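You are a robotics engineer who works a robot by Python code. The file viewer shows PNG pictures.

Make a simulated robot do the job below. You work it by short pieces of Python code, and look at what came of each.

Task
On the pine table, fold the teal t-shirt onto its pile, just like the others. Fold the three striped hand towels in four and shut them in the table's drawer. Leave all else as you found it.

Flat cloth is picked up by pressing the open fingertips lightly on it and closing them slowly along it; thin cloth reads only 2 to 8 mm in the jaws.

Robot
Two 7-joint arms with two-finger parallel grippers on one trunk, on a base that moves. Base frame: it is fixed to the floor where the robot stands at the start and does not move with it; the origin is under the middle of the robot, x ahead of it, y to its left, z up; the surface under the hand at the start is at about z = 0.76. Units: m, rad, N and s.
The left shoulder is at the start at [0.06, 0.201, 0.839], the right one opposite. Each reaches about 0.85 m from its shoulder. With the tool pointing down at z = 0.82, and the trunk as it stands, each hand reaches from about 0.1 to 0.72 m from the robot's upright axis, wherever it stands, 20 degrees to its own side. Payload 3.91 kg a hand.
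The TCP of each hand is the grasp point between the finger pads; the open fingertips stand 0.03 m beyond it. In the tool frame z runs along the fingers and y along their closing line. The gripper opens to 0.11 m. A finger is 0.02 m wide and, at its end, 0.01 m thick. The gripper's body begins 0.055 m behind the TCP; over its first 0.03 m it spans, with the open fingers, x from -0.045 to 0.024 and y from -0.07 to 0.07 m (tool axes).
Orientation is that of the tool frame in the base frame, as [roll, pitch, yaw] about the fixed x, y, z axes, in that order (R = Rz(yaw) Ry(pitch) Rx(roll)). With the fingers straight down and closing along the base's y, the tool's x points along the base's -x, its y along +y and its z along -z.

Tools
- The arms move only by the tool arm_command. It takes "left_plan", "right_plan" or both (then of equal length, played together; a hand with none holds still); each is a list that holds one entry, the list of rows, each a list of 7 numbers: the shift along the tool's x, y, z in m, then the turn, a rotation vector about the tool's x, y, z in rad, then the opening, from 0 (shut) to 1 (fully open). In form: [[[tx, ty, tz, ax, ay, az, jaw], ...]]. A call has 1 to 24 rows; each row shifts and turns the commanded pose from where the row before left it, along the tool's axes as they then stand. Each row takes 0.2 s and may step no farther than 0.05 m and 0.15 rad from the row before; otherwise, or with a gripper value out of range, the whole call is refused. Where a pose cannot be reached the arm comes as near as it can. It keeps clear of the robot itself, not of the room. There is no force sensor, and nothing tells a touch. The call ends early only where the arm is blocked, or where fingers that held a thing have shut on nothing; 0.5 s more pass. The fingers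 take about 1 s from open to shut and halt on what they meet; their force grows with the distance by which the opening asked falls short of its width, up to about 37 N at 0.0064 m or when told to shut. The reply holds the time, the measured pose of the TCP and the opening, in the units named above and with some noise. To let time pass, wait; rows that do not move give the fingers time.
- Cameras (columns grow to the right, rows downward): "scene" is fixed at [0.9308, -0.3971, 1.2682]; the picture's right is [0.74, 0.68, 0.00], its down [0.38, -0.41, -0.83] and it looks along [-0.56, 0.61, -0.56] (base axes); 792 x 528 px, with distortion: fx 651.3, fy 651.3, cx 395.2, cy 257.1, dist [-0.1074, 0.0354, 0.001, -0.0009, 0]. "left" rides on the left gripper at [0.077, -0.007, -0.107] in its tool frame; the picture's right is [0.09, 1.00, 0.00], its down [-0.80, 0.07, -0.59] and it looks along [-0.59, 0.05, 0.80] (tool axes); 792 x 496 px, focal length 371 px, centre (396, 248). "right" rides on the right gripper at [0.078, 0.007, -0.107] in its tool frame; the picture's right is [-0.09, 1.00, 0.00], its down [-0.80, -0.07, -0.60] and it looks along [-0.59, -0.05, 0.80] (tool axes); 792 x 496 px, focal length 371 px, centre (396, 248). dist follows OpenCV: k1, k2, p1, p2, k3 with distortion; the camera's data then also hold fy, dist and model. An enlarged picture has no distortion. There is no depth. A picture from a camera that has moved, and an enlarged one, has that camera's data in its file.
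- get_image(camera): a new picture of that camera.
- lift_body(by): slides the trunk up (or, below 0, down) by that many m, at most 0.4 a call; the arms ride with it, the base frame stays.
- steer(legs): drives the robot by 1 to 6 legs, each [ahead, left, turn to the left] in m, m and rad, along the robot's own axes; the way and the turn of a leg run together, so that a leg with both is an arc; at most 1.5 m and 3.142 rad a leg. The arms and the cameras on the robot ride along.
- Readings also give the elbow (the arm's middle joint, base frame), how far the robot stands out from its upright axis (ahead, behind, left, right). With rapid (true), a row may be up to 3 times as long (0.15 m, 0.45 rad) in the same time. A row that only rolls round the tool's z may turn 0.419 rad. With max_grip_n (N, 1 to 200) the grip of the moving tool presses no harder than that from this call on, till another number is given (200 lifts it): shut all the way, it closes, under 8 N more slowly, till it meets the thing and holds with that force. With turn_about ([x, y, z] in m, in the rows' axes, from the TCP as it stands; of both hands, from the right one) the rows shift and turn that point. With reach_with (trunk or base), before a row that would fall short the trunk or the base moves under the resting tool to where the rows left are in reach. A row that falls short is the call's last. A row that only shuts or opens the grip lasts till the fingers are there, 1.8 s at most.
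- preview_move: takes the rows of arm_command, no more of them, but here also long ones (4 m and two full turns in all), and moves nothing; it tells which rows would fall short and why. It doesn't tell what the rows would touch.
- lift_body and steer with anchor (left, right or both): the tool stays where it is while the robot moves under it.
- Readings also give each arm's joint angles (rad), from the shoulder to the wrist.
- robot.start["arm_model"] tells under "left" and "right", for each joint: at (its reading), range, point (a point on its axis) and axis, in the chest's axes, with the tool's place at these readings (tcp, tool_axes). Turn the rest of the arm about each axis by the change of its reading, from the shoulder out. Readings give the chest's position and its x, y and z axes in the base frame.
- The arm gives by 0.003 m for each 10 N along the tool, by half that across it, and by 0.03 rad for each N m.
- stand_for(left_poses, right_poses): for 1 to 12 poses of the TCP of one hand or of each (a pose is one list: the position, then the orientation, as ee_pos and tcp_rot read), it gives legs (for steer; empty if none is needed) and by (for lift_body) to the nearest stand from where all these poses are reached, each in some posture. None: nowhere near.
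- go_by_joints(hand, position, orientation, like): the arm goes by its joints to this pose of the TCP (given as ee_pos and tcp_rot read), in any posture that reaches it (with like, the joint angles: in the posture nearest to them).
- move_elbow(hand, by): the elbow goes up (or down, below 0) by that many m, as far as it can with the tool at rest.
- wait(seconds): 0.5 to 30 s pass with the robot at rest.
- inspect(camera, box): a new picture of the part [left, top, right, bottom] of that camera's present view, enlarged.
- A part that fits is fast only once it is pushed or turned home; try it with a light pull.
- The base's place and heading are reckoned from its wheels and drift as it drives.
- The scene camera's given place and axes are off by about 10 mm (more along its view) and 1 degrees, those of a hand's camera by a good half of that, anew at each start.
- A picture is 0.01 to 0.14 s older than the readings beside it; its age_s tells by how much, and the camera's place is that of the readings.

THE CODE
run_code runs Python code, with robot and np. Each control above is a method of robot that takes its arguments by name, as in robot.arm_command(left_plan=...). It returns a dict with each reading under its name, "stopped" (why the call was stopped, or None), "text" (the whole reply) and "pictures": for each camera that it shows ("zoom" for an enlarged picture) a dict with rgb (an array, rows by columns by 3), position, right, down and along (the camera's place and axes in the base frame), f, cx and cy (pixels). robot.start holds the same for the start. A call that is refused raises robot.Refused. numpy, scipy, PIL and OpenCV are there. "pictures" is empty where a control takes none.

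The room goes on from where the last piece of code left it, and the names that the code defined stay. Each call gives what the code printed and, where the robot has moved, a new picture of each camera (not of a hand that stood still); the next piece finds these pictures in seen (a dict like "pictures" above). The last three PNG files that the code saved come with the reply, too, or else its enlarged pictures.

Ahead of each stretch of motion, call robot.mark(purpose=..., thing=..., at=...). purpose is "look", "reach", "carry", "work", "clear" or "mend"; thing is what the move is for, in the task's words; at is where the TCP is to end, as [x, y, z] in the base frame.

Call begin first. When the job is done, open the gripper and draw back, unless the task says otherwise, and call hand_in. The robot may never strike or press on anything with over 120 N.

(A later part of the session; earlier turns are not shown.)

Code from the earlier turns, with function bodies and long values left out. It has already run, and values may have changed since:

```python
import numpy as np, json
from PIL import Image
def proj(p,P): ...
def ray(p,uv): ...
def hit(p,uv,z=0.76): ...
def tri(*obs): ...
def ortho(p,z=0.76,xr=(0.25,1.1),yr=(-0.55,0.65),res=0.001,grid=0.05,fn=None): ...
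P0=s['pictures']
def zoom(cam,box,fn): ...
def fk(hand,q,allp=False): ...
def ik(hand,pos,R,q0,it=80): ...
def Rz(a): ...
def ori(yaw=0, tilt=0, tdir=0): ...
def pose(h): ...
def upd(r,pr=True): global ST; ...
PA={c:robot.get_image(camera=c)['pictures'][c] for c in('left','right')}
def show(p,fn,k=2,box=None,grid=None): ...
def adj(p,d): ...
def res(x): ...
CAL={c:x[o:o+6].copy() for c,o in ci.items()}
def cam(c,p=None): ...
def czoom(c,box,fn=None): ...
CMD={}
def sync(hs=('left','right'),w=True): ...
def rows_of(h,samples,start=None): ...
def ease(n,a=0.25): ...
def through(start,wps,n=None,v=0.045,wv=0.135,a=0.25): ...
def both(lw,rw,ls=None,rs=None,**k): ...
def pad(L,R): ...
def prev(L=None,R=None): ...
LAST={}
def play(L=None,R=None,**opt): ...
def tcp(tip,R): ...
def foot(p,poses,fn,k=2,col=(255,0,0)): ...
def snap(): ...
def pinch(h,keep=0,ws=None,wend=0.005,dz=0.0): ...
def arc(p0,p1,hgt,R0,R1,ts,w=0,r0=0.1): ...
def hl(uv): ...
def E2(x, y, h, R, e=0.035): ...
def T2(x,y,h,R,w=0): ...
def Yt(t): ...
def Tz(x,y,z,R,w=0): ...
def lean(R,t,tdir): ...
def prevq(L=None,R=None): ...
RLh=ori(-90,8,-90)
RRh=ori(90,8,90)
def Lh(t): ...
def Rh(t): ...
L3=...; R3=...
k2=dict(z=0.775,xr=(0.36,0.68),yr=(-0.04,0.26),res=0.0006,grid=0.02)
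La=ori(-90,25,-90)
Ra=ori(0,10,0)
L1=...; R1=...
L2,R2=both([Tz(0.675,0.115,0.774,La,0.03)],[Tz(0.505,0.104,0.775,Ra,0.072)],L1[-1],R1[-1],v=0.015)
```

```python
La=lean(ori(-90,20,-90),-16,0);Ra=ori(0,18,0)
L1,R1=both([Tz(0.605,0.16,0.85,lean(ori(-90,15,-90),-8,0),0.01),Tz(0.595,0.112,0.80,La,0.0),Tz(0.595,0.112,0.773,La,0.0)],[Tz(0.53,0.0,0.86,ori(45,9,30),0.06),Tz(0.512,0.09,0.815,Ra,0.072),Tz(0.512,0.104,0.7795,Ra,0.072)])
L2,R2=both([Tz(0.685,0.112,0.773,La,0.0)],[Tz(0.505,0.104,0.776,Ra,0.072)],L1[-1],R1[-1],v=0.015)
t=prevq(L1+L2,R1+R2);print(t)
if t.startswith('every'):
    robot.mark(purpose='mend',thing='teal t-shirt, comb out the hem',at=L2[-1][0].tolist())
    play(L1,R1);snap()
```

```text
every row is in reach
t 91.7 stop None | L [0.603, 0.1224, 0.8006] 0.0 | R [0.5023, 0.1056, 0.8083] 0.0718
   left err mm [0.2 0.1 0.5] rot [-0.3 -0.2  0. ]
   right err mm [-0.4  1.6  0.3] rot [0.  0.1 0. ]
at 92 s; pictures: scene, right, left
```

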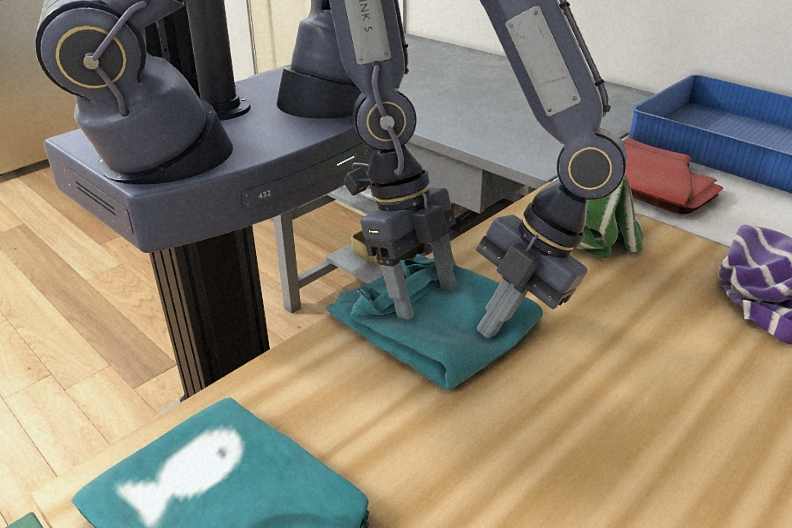

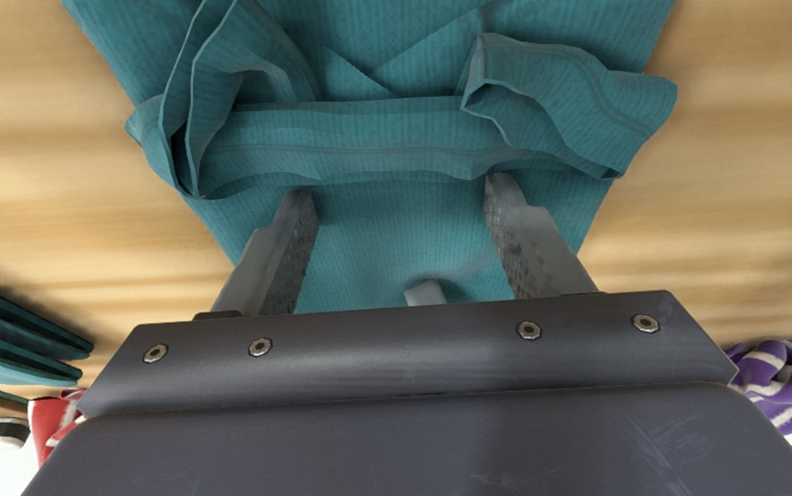

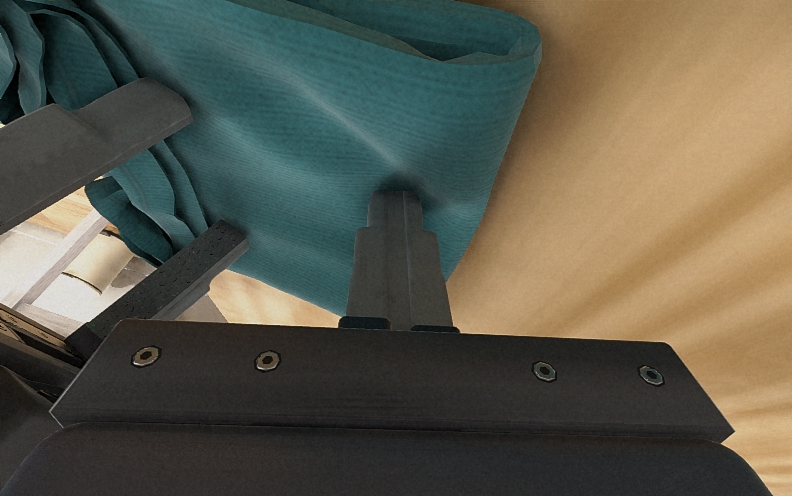

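```python
L=[Tz(0.595,0.112,0.768,La,0.0)];R=[CMD['right']]
L2,R2=both([Tz(0.64,0.110,0.768,La,0.0)],[Tz(0.508,0.104,0.7785,Ra,0.072)],L[-1],R[-1],n=4,a=0)
play(L+L2,R+R2);snap();
```

```text
t 93.4 stop None | L [0.6475, 0.1202, 0.7982] 0.0 | R [0.4985, 0.1052, 0.8073] 0.0718
   left err mm [-0.3 -0.1  3.1] rot [-0.3  0.2 -0.1]
   right err mm [-0.2  1.2  0.3] rot [0.  0.1 0.1]
at 94 s; pictures: scene, right, left
```

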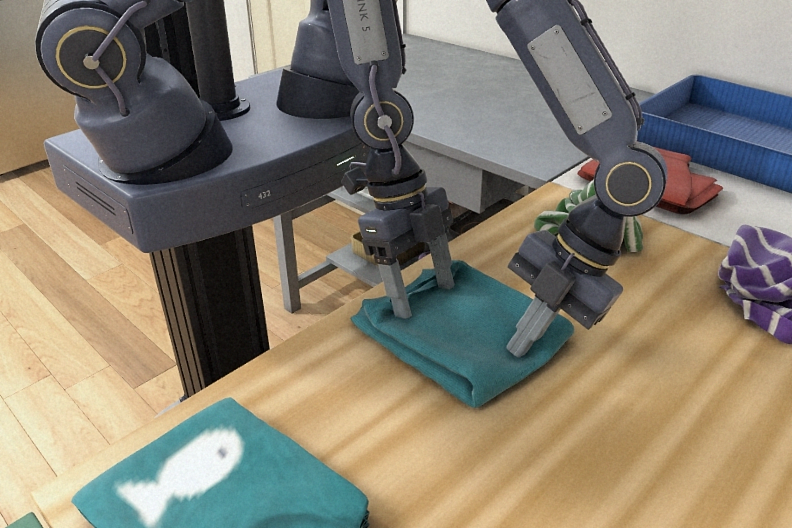

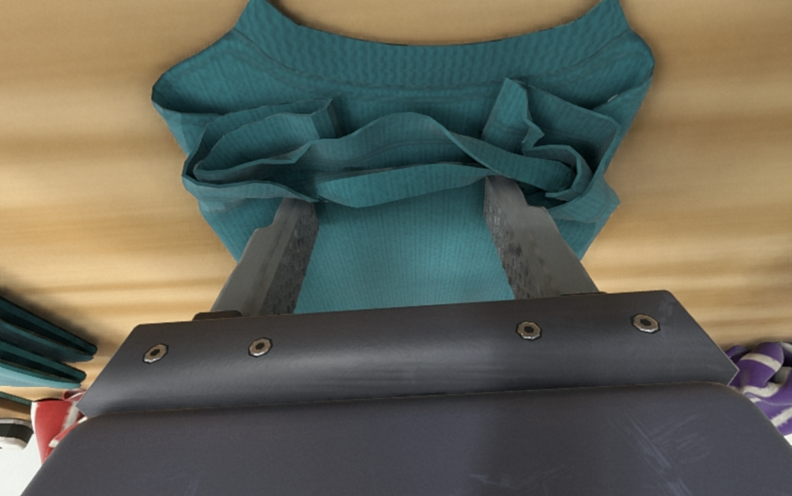

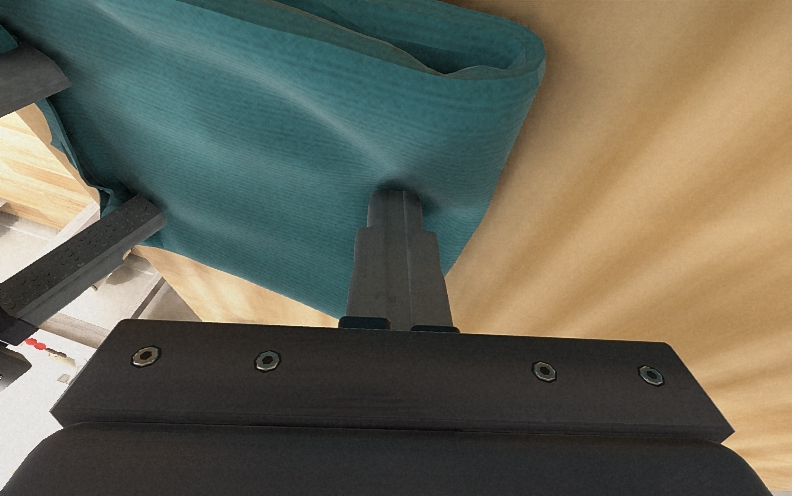

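```python
L2,R2=both([Tz(0.69,0.108,0.769,La,0.0)],[Tz(0.497,0.104,0.7755,Ra,0.072)],n=5,a=0)
L3,R3=both([Tz(0.692,0.112,0.80,La,0.0),Tz(0.70,0.17,0.85,RLh,0.04)],[Tz(0.49,0.10,0.80,Ra,0.072),Tz(0.54,0.02,0.86,ori(30,10,10),0.06)],L2[-1],R2[-1])
print(prevq(L2+L3,R2+R3))
play(L2+L3,R2+R3);snap();
zs=czoom('scene',[340,250,620,440],'a.png')
```

```text
every row is in reach
t 96.9 stop None | L [0.7, 0.1741, 0.8798] 0.0402 | R [0.5344, 0.0205, 0.889] 0.06
   left err mm [ 0.  -0.1  0.1] rot [-0.1 -0.1  0.1]
   right err mm [-0.5  1.4 -0.5] rot [ 0.1 -0.2  0.2]
at 97 s; pictures: scene, right, left, a.png
```

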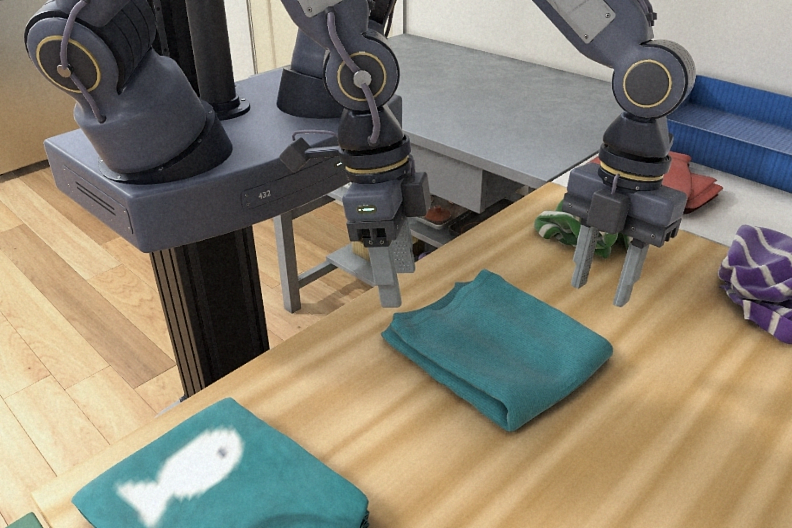

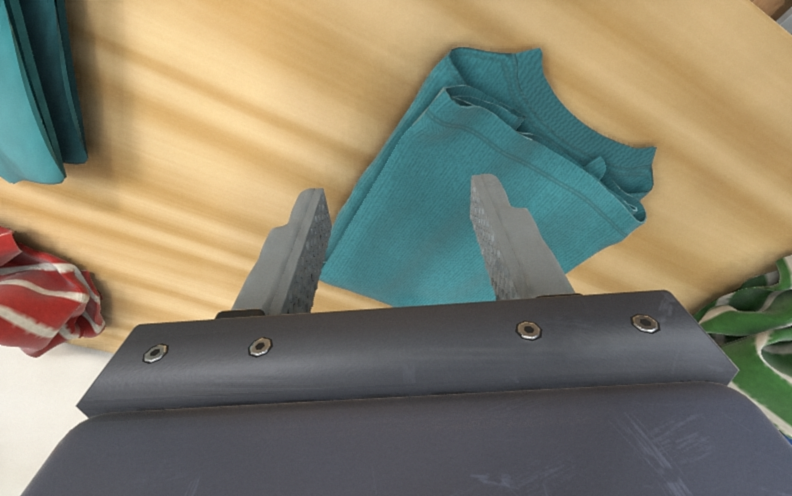

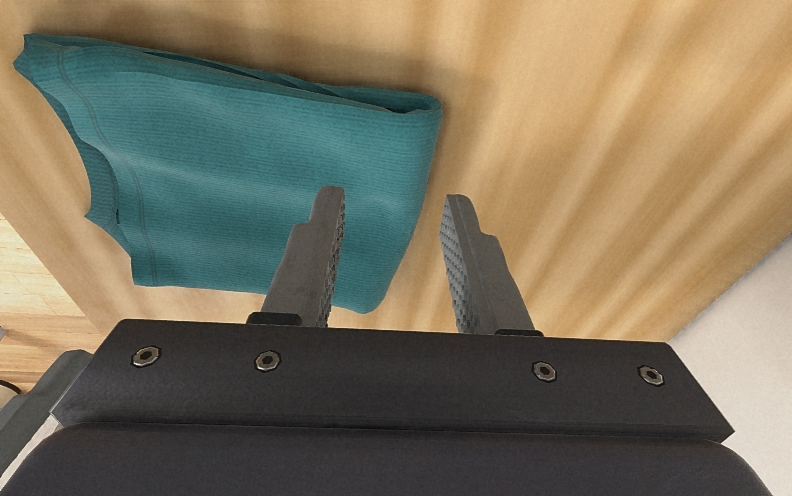

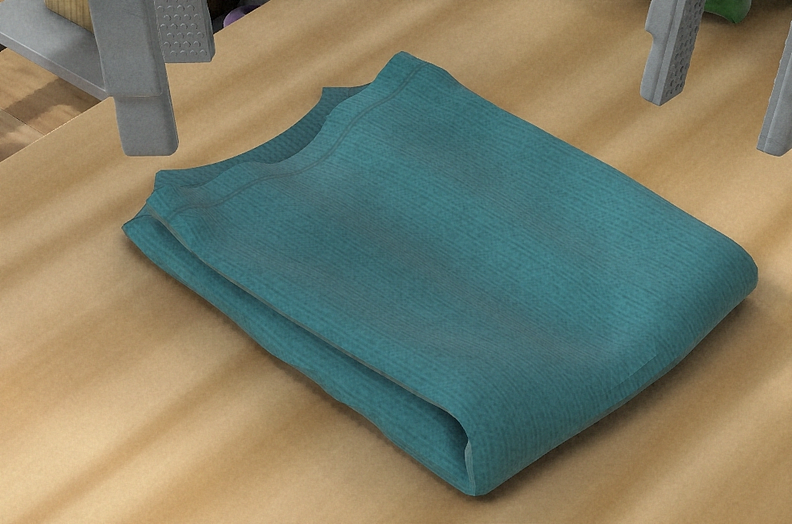

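```python
k2=dict(z=0.765,xr=(0.40,0.78),yr=(-0.04,0.26),res=0.0006,grid=0.02)
Image.fromarray(np.hstack([ortho(LAST[c],**k2) for c in('left','scene','right')])).save('a.png')
print('collar tips',tri((LAST['right'],(540,48)),(zs,(157,171))),tri((LAST['right'],(655,147)),(zs,(323,87))))
print('shoulder R',tri((LAST['right'],(453,48)),(zs,(122,227))))
print('hem corners',tri((LAST['right'],(446,88)),(zs,(150,208))),tri((LAST['right'],(644,217)),(zs,(403,51))))
print('fold R',tri((LAST['right'],(321,279)),(zs,(468,460))))
print([hit(LAST['right'],uv,0.757) for uv in[(752,0),(790,32)]])
```

```text
collar tips (array([0.4829, 0.0758, 0.7582]), [0.0, 0.0]) (array([0.4974, 0.1813, 0.7589]), [0.0006, 0.0006])
shoulder R (array([0.5027, 0.0322, 0.7621]), [0.0001, 0.0001])
hem corners (array([0.5172, 0.0353, 0.7791]), [0.0001, 0.0001]) (array([0.5315, 0.1975, 0.7866]), [0.0008, 0.0008])
fold R (array([0.7026, 0.0167, 0.7791]), [0.0062, 0.0062])
[array([0.4204, 0.1552, 0.757 ]), array([0.421 , 0.1871, 0.757 ])]
at 97 s; pictures: a.png
```

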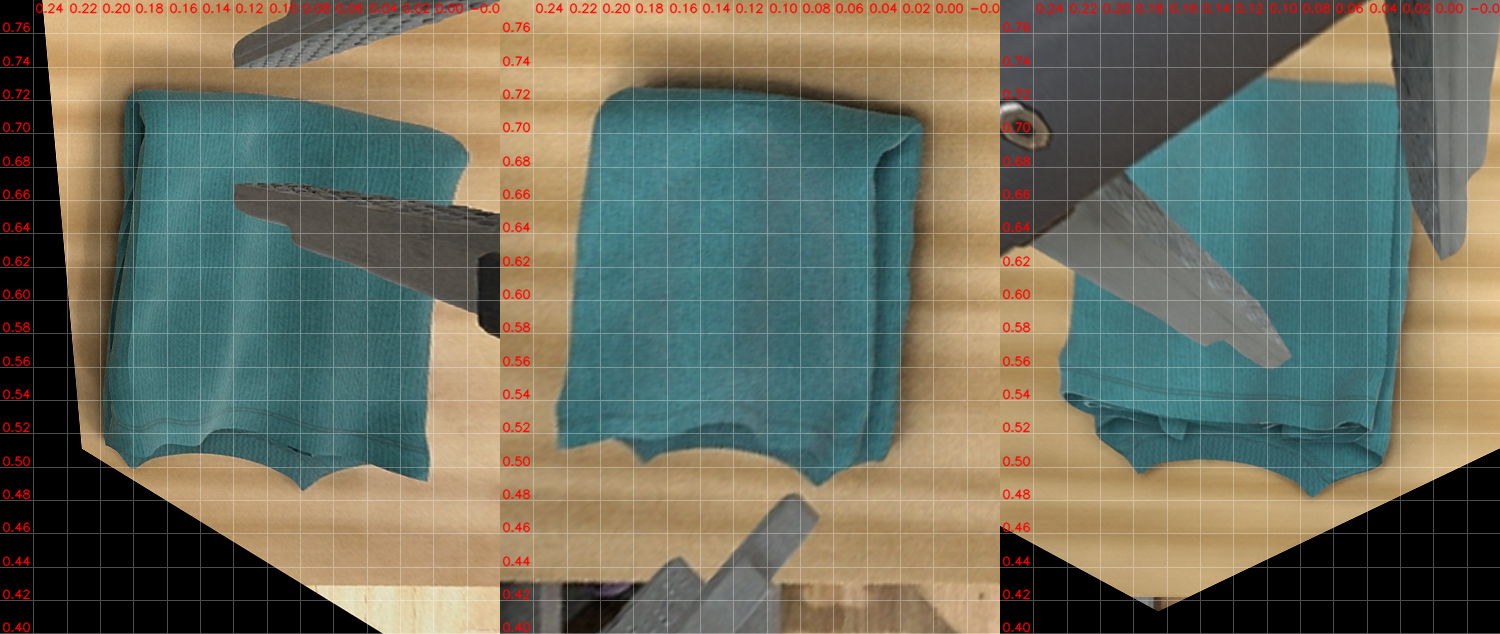

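```python
Ra=ori(-5)
L1,R1=both([Tz(0.68,0.30,0.90,RLh,0.06)],[Tz(0.60,0.06,0.86,ori(10,4,0),0.09),Tz(0.652,0.11,0.80,Ra,0.095),Tz(0.652,0.11,0.7675,Ra,0.095)])
R2=through(R1[-1],[Tz(0.512,0.10,0.7675,ori(1),0.095)],v=0.025)
print(prevq(L1,R1+R2))
robot.mark(purpose='reach',thing='teal t-shirt, folded packet',at=R1[-1][0].tolist())
play(L1,R1)
robot.mark(purpose='carry',thing='teal t-shirt, slide open end over the table edge',at=R2[-1][0].tolist())
play(None,R2);snap();
```

```text
every row is in reach
t 99.0 stop None | L [0.6794, 0.3044, 0.9289] 0.0582 | R [0.652, 0.1127, 0.7996] 0.092
   left err mm [-0.6  0.2 -0.8] rot [-0.3 -0.1  0.1]
   right err mm [0.  2.7 2.1] rot [-0.3  0.  -0. ]
t 100.9 stop None | L [0.6795, 0.3042, 0.929] 0.0582 | R [0.5139, 0.1029, 0.7995] 0.0946
   right err mm [1.9 2.9 2. ] rot [ 0.1 -0.5  0. ]
at 102 s; pictures: scene, right, left
```

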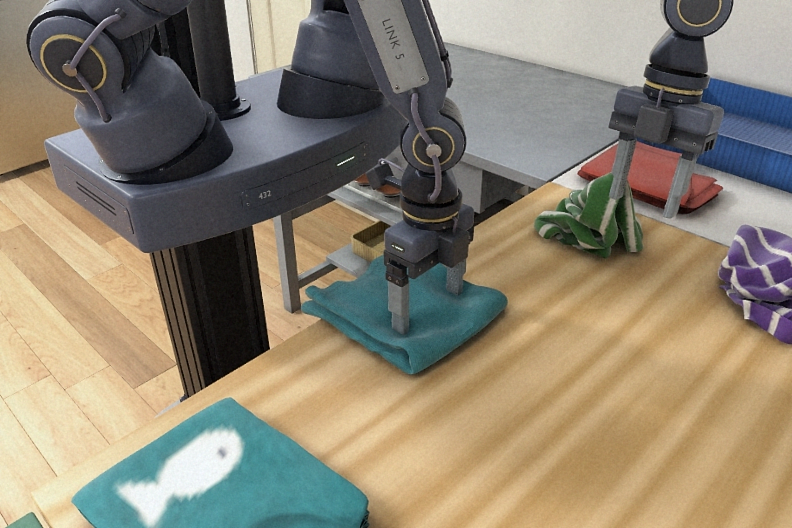

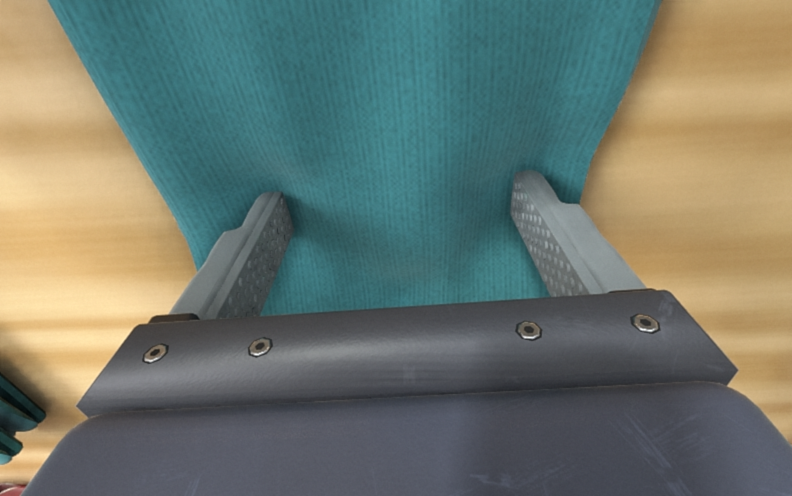

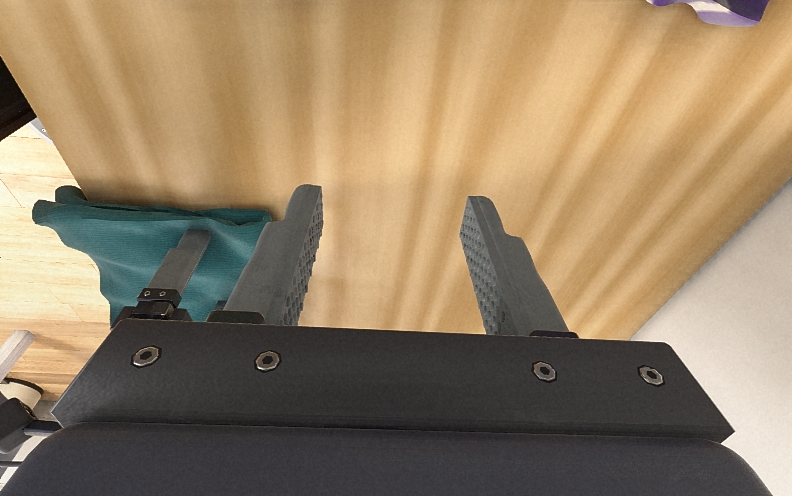

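```python
robot.mark(purpose='reach',thing='teal t-shirt, open end',at=[0.28,0.03,0.785])
R=through(CMD['right'],[Tz(0.512,0.10,0.80,ori(1),0.095),Tz(0.53,0.0,0.88,ori(55,5,60),0.08)])
play(None,R)
r=upd(robot.steer(legs=[[-0.24,0,0]]));print(r['robot x, y, heading']);sync(w=False)
L,R=both([Tz(0.37,0.24,0.88,Lh(30),0.08),Tz(0.305,0.168,0.775,Lh(68),0.08)],[Tz(0.29,0.01,0.86,Rh(30),0.08),Tz(0.305,0.032,0.775,Rh(68),0.08)])
print(prevq(L+[Tz(0.41,0.168,0.768,Lh(68),0.08)],R+[Tz(0.41,0.032,0.768,Rh(68),0.08)]));snap();
```

```text
t 104.4 stop None | L [0.6796, 0.3036, 0.9292] 0.0582 | R [0.528, -0.0017, 0.9096] 0.0806
   right err mm [-0.7  0.6 -0.3] rot [ 0.2 -0.1  0. ]
t 106.3 stop None | L [0.4447, 0.3042, 0.9279] 0.0582 | R [0.2938, -0.0008, 0.9086] 0.0806
[-0.1055, 0.0998, -0.004]
left hand would fall short: row 11, 12 (row 11: the arm would meet the robot's body; short by 0.012 m and 0.035 rad; another posture of the arm reaches the last pose; with reach_with the robot looks for a place from which the rows are in reach)
right hand would fall short: row 10, 11, 12, 13, 14 (row 10: the arm would meet the other arm; short by 0.011 m and 0.07 rad; another posture of the arm reaches the last pose; with reach_with the robot looks for a place from which the rows are in reach)
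at 106 s; pictures: scene, right, left
```

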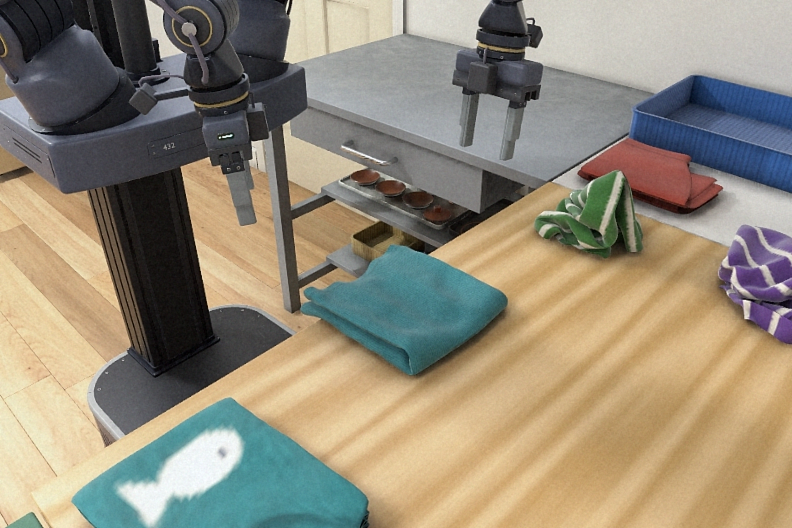

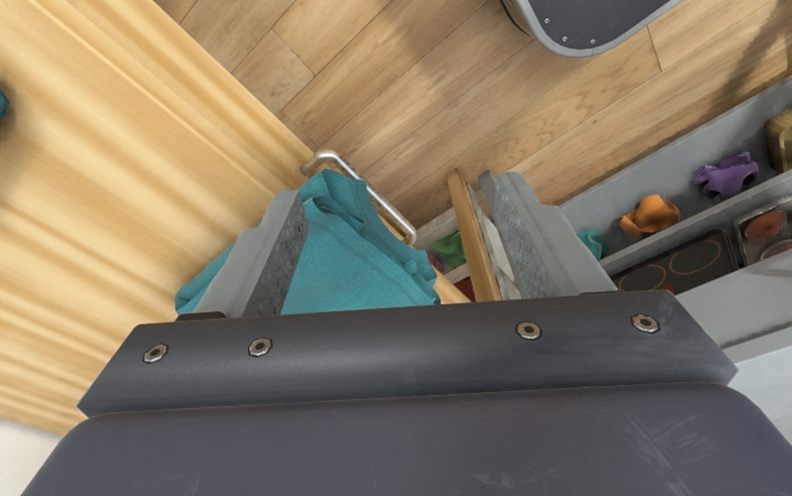

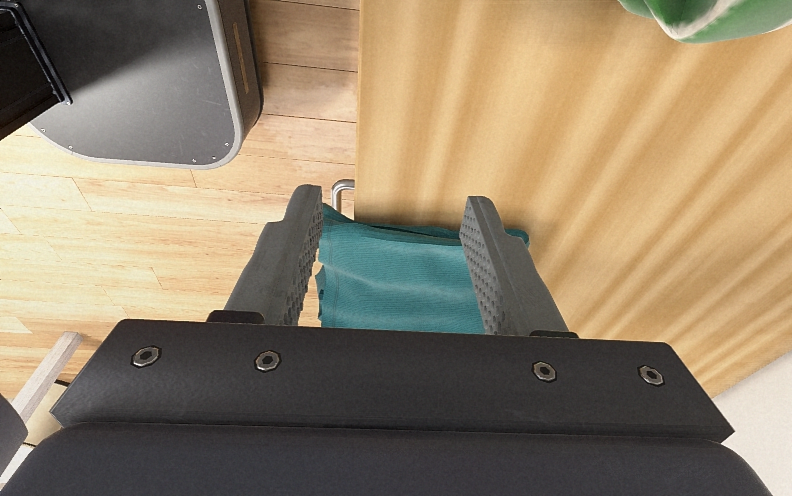

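```python
zs=czoom('scene',[280,230,520,390],'a.png');zr=czoom('right',[270,140,470,320],'b.png');zl=czoom('left',[290,170,550,340],'c.png')
S=LAST['scene']
for z in(0.2,0.25,0.3):
    print(z,[ (hit(LAST['left'],uv,z)-[-0.1055,0.0998,0])[:2] for uv in[(240,150),(218,0),(200,170),(100,163)]],[(hit(S,uv,z)-[-0.1055,0.0998,0])[:2] for uv in[(88,402),(118,440),(240,305),(292,330)]])
for t,xp in((62,0.355),(58,0.35),(55,0.345)):
    L,R=both([Tz(0.37,0.24,0.88,Lh(30),0.08),Tz(xp,0.168,0.775,Lh(t),0.07)],[Tz(0.31,0.0,0.86,Rh(30),0.08),Tz(xp,0.032,0.775,Rh(t),0.07)])
    print(t,prevq(L+[Tz(0.41,0.168,0.765,Lh(t),0.06)],R+[Tz(0.41,0.032,0.765,Rh(t),0.06)]))
```

```text
0.2 [array([ 0.2031, -0.2008]), array([0.2251, 0.1133]), array([ 0.0897, -0.2681]), array([-0.1553, -0.2698])] [array([-0.1931, -0.2255]), array([-0.0365, -0.2306]), array([-0.2393,  0.2352]), array([-0.0518,  0.2644])]
0.25 [array([ 0.2238, -0.1705]), array([0.2445, 0.1244]), array([ 0.1174, -0.2337]), array([-0.1127, -0.2352])] [array([-0.1352, -0.2381]), array([ 0.014, -0.243]), array([-0.1793,  0.201 ]), array([-0.0005,  0.2288])]
0.3 [array([ 0.2445, -0.1401]), array([0.2638, 0.1356]), array([ 0.145 , -0.1992]), array([-0.0701, -0.2006])] [array([-0.0774, -0.2506]), array([ 0.0645, -0.2553]), array([-0.1192,  0.1668]), array([0.0507, 0.1932])]
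62 every row is in reach
58 every row is in reach
55 every row is in reach
at 106 s; pictures: scene, a.png, b.png, c.png
```

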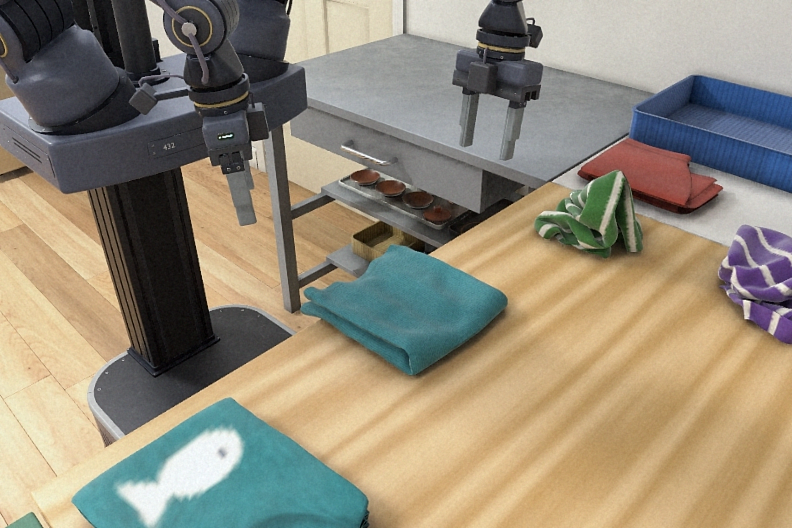

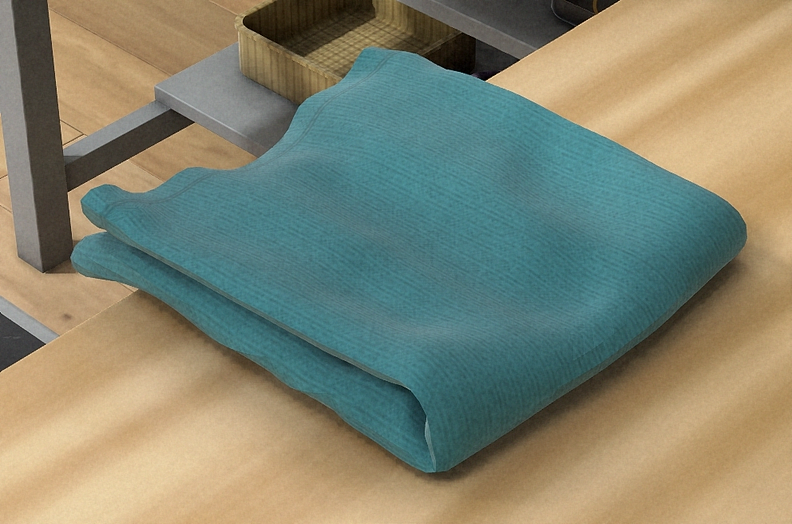

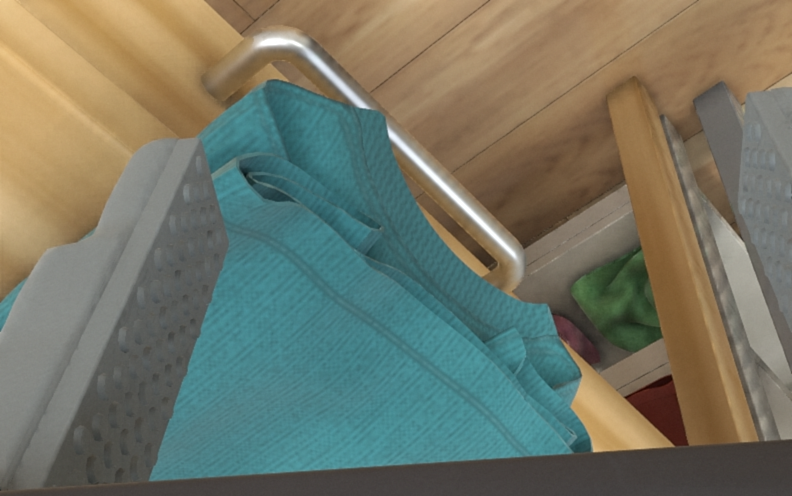

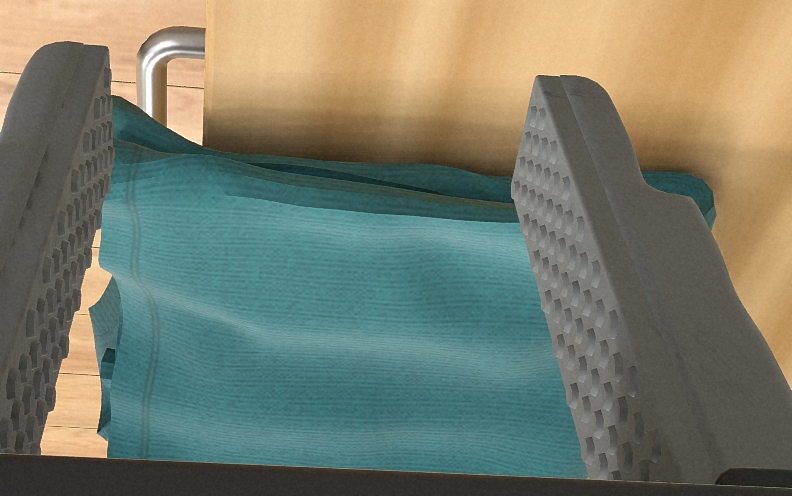

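```python
print('shoulder R',tri((zs,(72,257)),(zr,(267,80))))
print('hem R',tri((zs,(100,222)),(zr,(238,160))))
print('shoulder L',tri((zl,(110,92)),(zr,(582,378))))
print('hem L',tri((zs,(368,48)),(zr,(572,442))))
print('handle L corner',tri((zl,(158,46)),(zr,(510,265))))
R0=adj(P0['right'],CAL['right']);RA_=adj(PA['right'],CAL['right'])
print('handle R corner',tri((zr,(277,40)),(R0,(580,28)),(RA_,(520,12))))
print('handle L corner',tri((zl,(158,46)),(zr,(510,265)),(R0,(737,13)),(RA_,(622,4))))
for z in(0.73,0.74,0.75):print(z,hit(zr,(385,112),z),hit(zr,(551,305),z))
print([hit(zl,uv,0.757) for uv in[(207,0),(205,140)]])
```

```text
shoulder R (array([0.3764, 0.0101, 0.7459]), [0.0008, 0.0008])
hem R (array([0.3901, 0.0155, 0.7673]), [0.0007, 0.0007])
shoulder L (array([0.3851, 0.1765, 0.7364]), [0.0008, 0.0008])
hem L (array([0.3874, 0.1705, 0.7737]), [0.0026, 0.0026])
handle L corner (array([0.396 , 0.1541, 0.6792]), [0.0015, 0.0015])
handle R corner (array([0.396 , 0.0218, 0.6793]), [0.0012, 0.0004, 0.0013])
handle L corner (array([0.3968, 0.1539, 0.6786]), [0.0023, 0.0009, 0.0009, 0.0022])
0.73 [0.3646 0.0455 0.73  ] [0.3739 0.1441 0.73  ]
0.74 [0.3602 0.0414 0.74  ] [0.3691 0.1364 0.74  ]
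0.75 [0.3558 0.0373 0.75  ] [0.3644 0.1288 0.75  ]
[array([0.4182, 0.2269, 0.757 ]), array([0.4182, 0.176 , 0.757 ])]
at 106 s; pictures: none, as the robot has not moved
```

```python
L,R=both([Tz(0.37,0.23,0.88,Lh(30),0.08),Tz(0.345,0.16,0.79,Lh(57),0.08),Tz(0.358,0.158,0.752,Lh(63),0.08)],[Tz(0.31,0.0,0.86,Rh(30),0.08),Tz(0.340,0.028,0.79,Rh(57),0.08),Tz(0.355,0.030,0.752,Rh(63),0.08)])
L2,R2=both([Tz(0.409,0.158,0.751,Lh(70),0.078)],[Tz(0.409,0.030,0.751,Rh(70),0.078)],L[-1],R[-1],v=0.02)
t=prevq(L+L2,R+R2);print(t)
if t.startswith('every'):
    play(L,R);snap()
```

```text
left hand would fall short: row 11 (row 11: the arm would meet the other arm; short by 0.019 m and 0.07 rad; another posture of the arm reaches the last pose; with reach_with the robot looks for a place from which the rows are in reach)
at 106 s; pictures: scene
```

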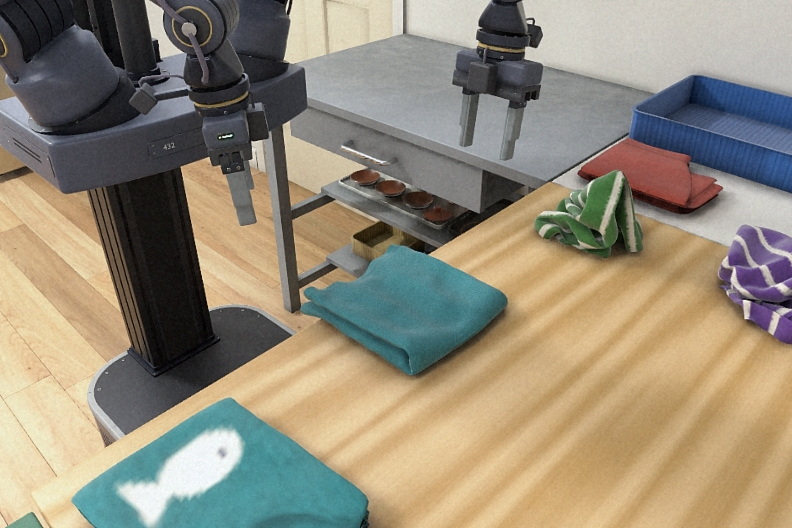

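```python
def Lo(t,o=12):return lean(ori(-90,o,-90),t,0)
def Ro(t,o=12):return lean(ori(90,o,90),t,0)
for o in(11,14,17):
    L,R=both([Tz(0.37,0.23,0.88,Lo(30,o),0.08),Tz(0.347,0.16,0.79,Lo(55,o),0.08),Tz(0.36,0.158,0.752,Lo(62,o),0.08)],[Tz(0.31,0.0,0.86,Ro(30,o),0.08),Tz(0.343,0.028,0.79,Ro(55,o),0.08),Tz(0.357,0.030,0.752,Ro(62,o),0.08)])
    L2,R2=both([Tz(0.408,0.158,0.751,Lo(70,o),0.078)],[Tz(0.408,0.030,0.751,Ro(70,o),0.078)],L[-1],R[-1],v=0.02)
    t=prevq(L+L2,R+R2);print(o,t)
    if t.startswith('every'):
        play(L,R);snap();break
```

```text
11 every row is in reach
t 109.8 stop None | L [0.3324, 0.1643, 0.7663] 0.0797 | R [0.3299, 0.0233, 0.7671] 0.0806
   left err mm [-1.6  0.6  0.5] rot [ 0.1 -0.1  0.1]
   right err mm [-1.1 -1.   1.3] rot [-0.3  0.  -0.1]
at 110 s; pictures: scene, right, left
```

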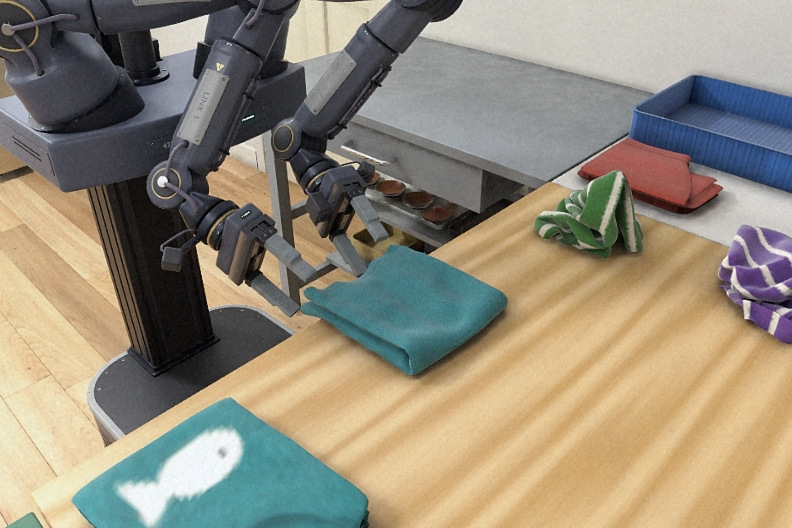

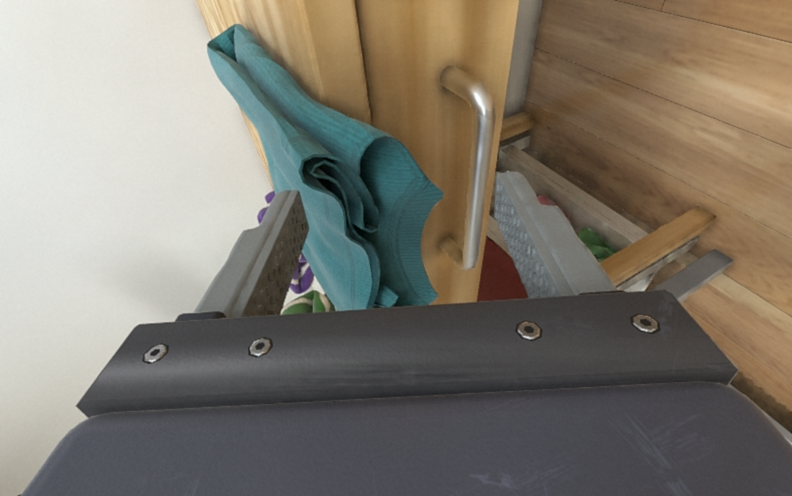

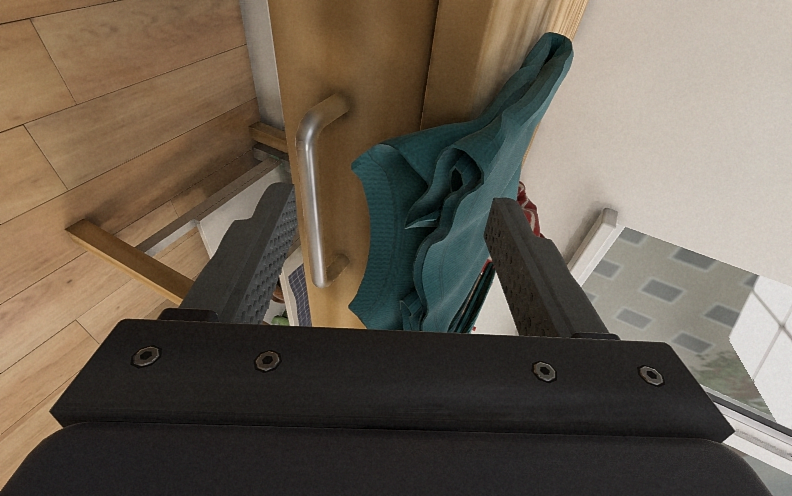

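```python
PG=dict(LAST);Lc,Rc=LAST['left'],LAST['right']
print('tipR',tri((Rc,(443,196)),(Lc,(349,307))),'tipL',tri((Rc,(438,295)),(Lc,(351,166))))
print('handle posts',tri((Rc,(449,77)),(Lc,(341,261))),tri((Rc,(446,247)),(Lc,(341,103))))
o=11
foot(Lc,[L2[-1],Tz(0.411,0.158,0.763,Lo(70,o),0.014)],'a.png');foot(Rc,[R2[-1],Tz(0.411,0.030,0.763,Ro(70,o),0.014)],'b.png')
```

```text
tipR (array([0.3704, 0.0489, 0.722 ]), [0.0005, 0.0005]) tipL (array([0.3825, 0.1524, 0.7169]), [0.001, 0.001])
handle posts (array([0.4241, 0.0179, 0.6805]), [0.002, 0.002]) (array([0.4239, 0.1581, 0.6826]), [0.0003, 0.0003])
at 110 s; pictures: a.png, b.png
```

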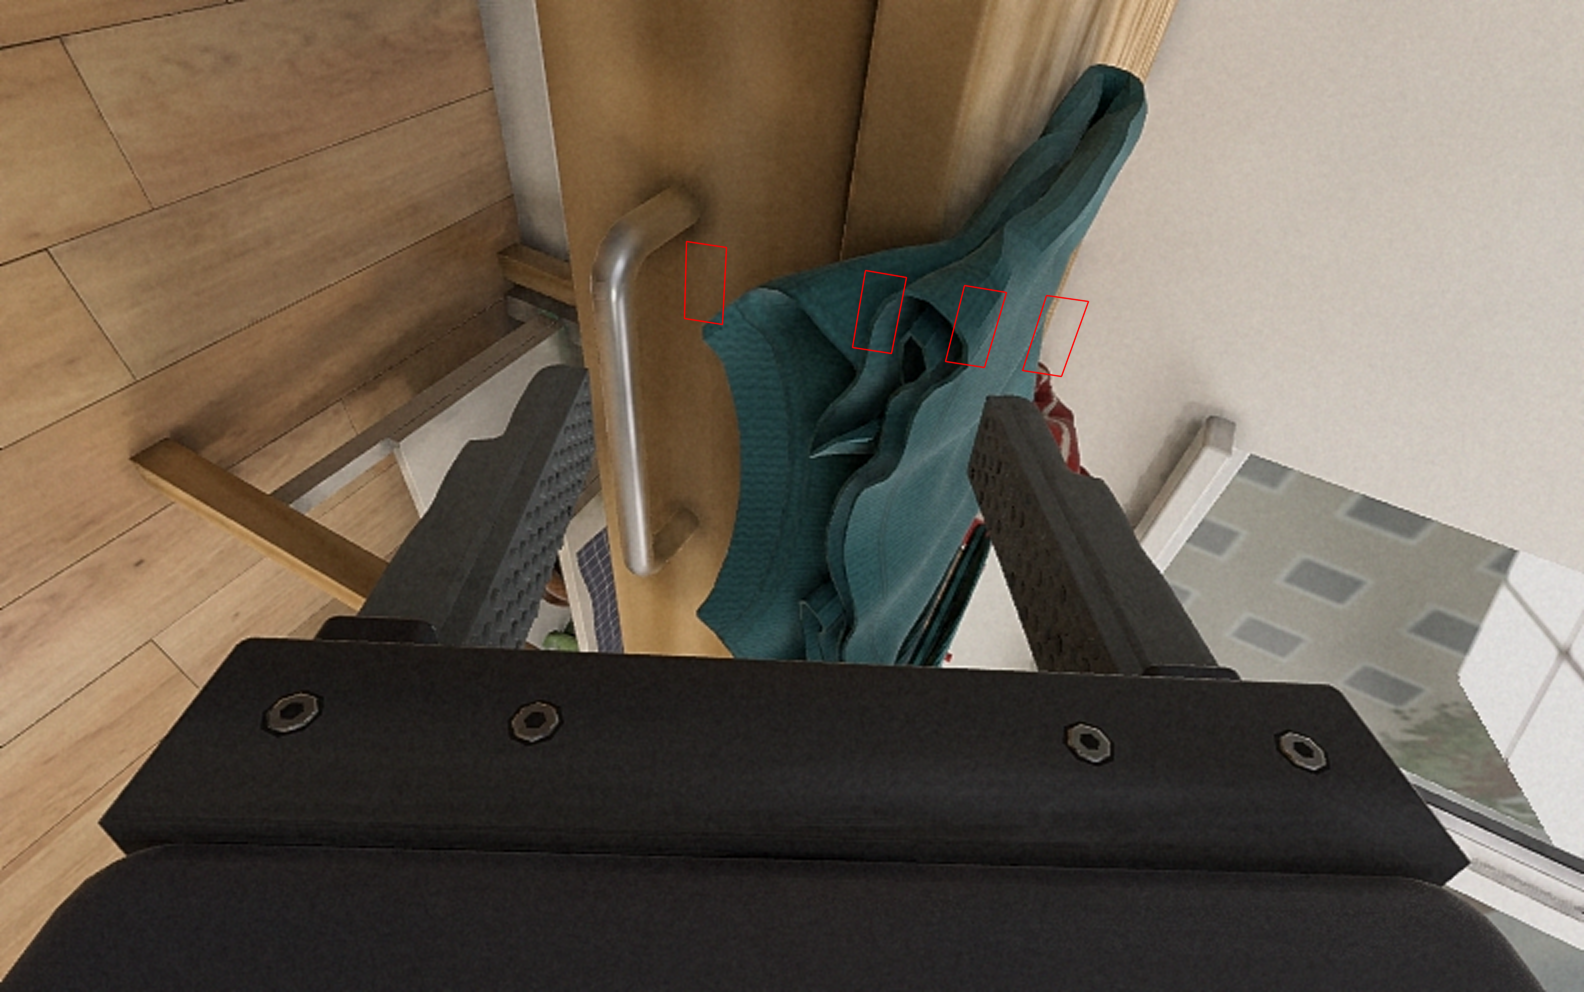

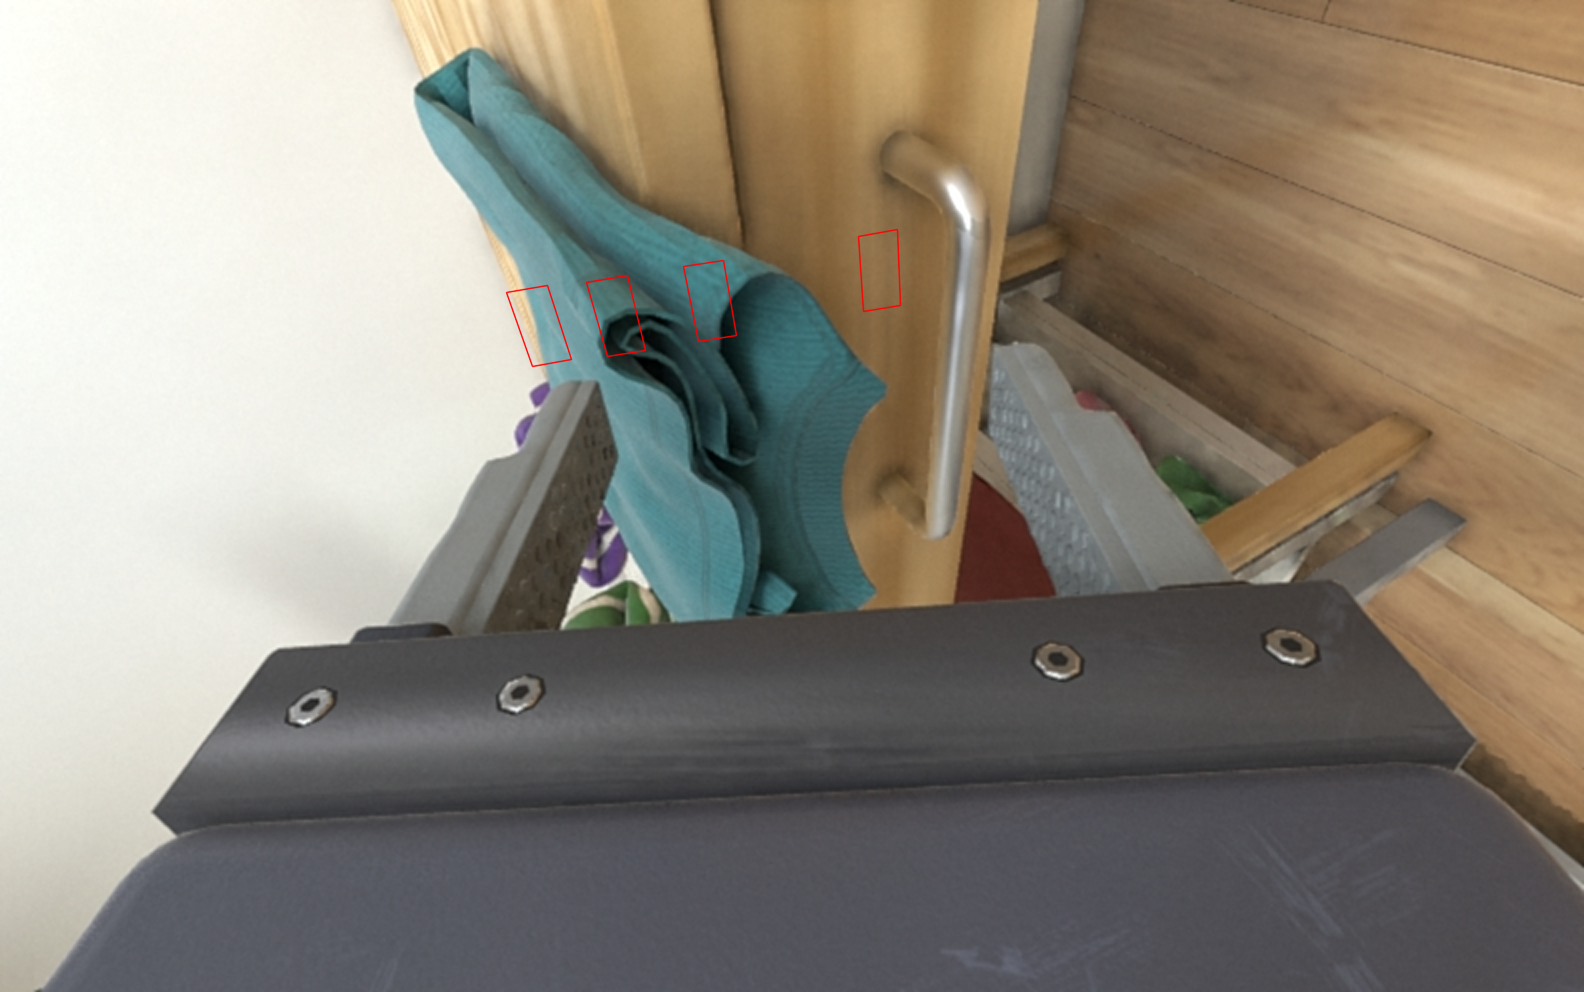

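```python
L2,R2=both([Tz(0.375,0.163,0.745,Lo(68,o),0.088),Tz(0.411,0.163,0.7455,Lo(75,o),0.088)],[Tz(0.372,0.028,0.745,Ro(68,o),0.088),Tz(0.411,0.028,0.7455,Ro(75,o),0.088)],v=0.018)
L3=[Tz(0.411,0.163,z,Lo(75,o),w) for z,w in((0.7455,0.088),(0.751,0.072),(0.757,0.054),(0.761,0.036),(0.763,0.02),(0.764,0.0),(0.764,0.0))]
R3=[Tz(0.411,0.028,z,Ro(75,o),w) for z,w in((0.7455,0.088),(0.751,0.072),(0.757,0.054),(0.761,0.036),(0.763,0.02),(0.764,0.0),(0.764,0.0))]
t=prevq(L2+L3,R2+R3);print(t)
if t.startswith('every'):
    play(L2,R2);snap()
```

```text
every row is in reach
t 111.2 stop None | L [0.3806, 0.1695, 0.7536] 0.0877 | R [0.3814, 0.0211, 0.7549] 0.0876
   left err mm [-2.   0.8  0.5] rot [0.  0.1 0.2]
   right err mm [-1.2 -1.2  1.8] rot [-0.3  0.1 -0. ]
at 111 s; pictures: scene, right, left
```

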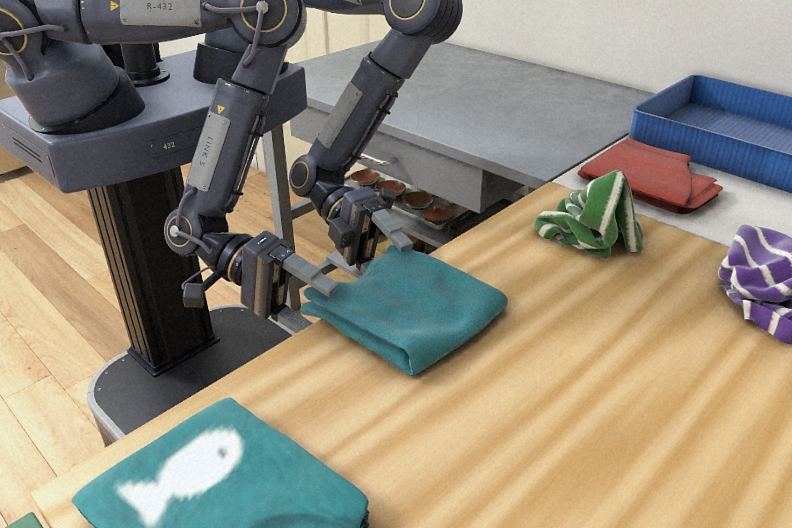

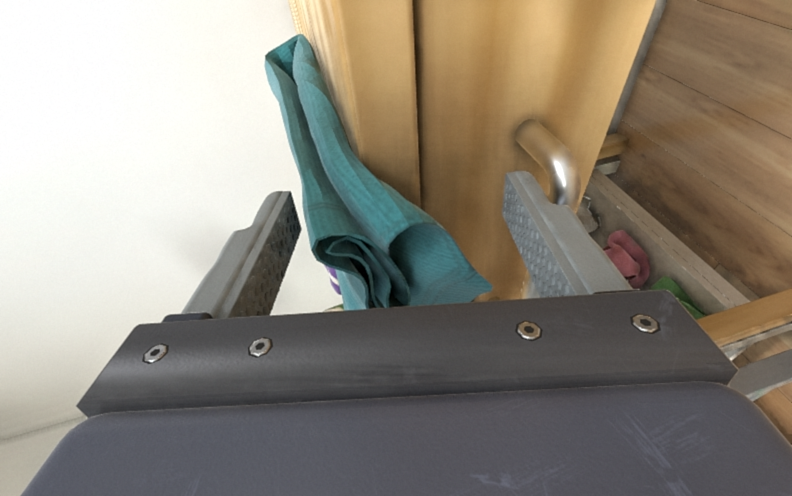

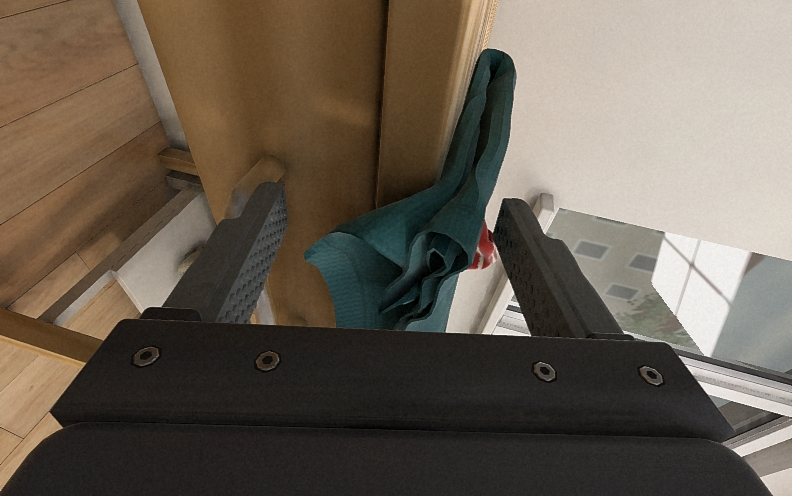

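```python
seq=((0.409,0.750,0.076),(0.406,0.757,0.062),(0.406,0.763,0.046),(0.409,0.765,0.032),(0.411,0.765,0.018),(0.411,0.765,0.0),(0.411,0.765,0.0))
L3=[Tz(x+0.001,0.163,z,Lo(75,o),w) for x,z,w in seq];R3=[Tz(x,0.029,z-0.001,Ro(75,o),w) for x,z,w in seq]
robot.mark(purpose='work',thing='teal t-shirt, grip the open end',at=L3[-1][0].tolist())
play(L3,R3);snap();
```

```text
t 113.7 stop None | L [0.3821, 0.1693, 0.7737] 0.0068 | R [0.3819, 0.0218, 0.7737] 0.0073
   left err mm [-1.5  0.6  1.1] rot [-0.2 -0.2 -0.1]
   right err mm [-0.7 -1.5  2.1] rot [ 0.1 -0.1 -0.2]
at 114 s; pictures: scene, right, left
```

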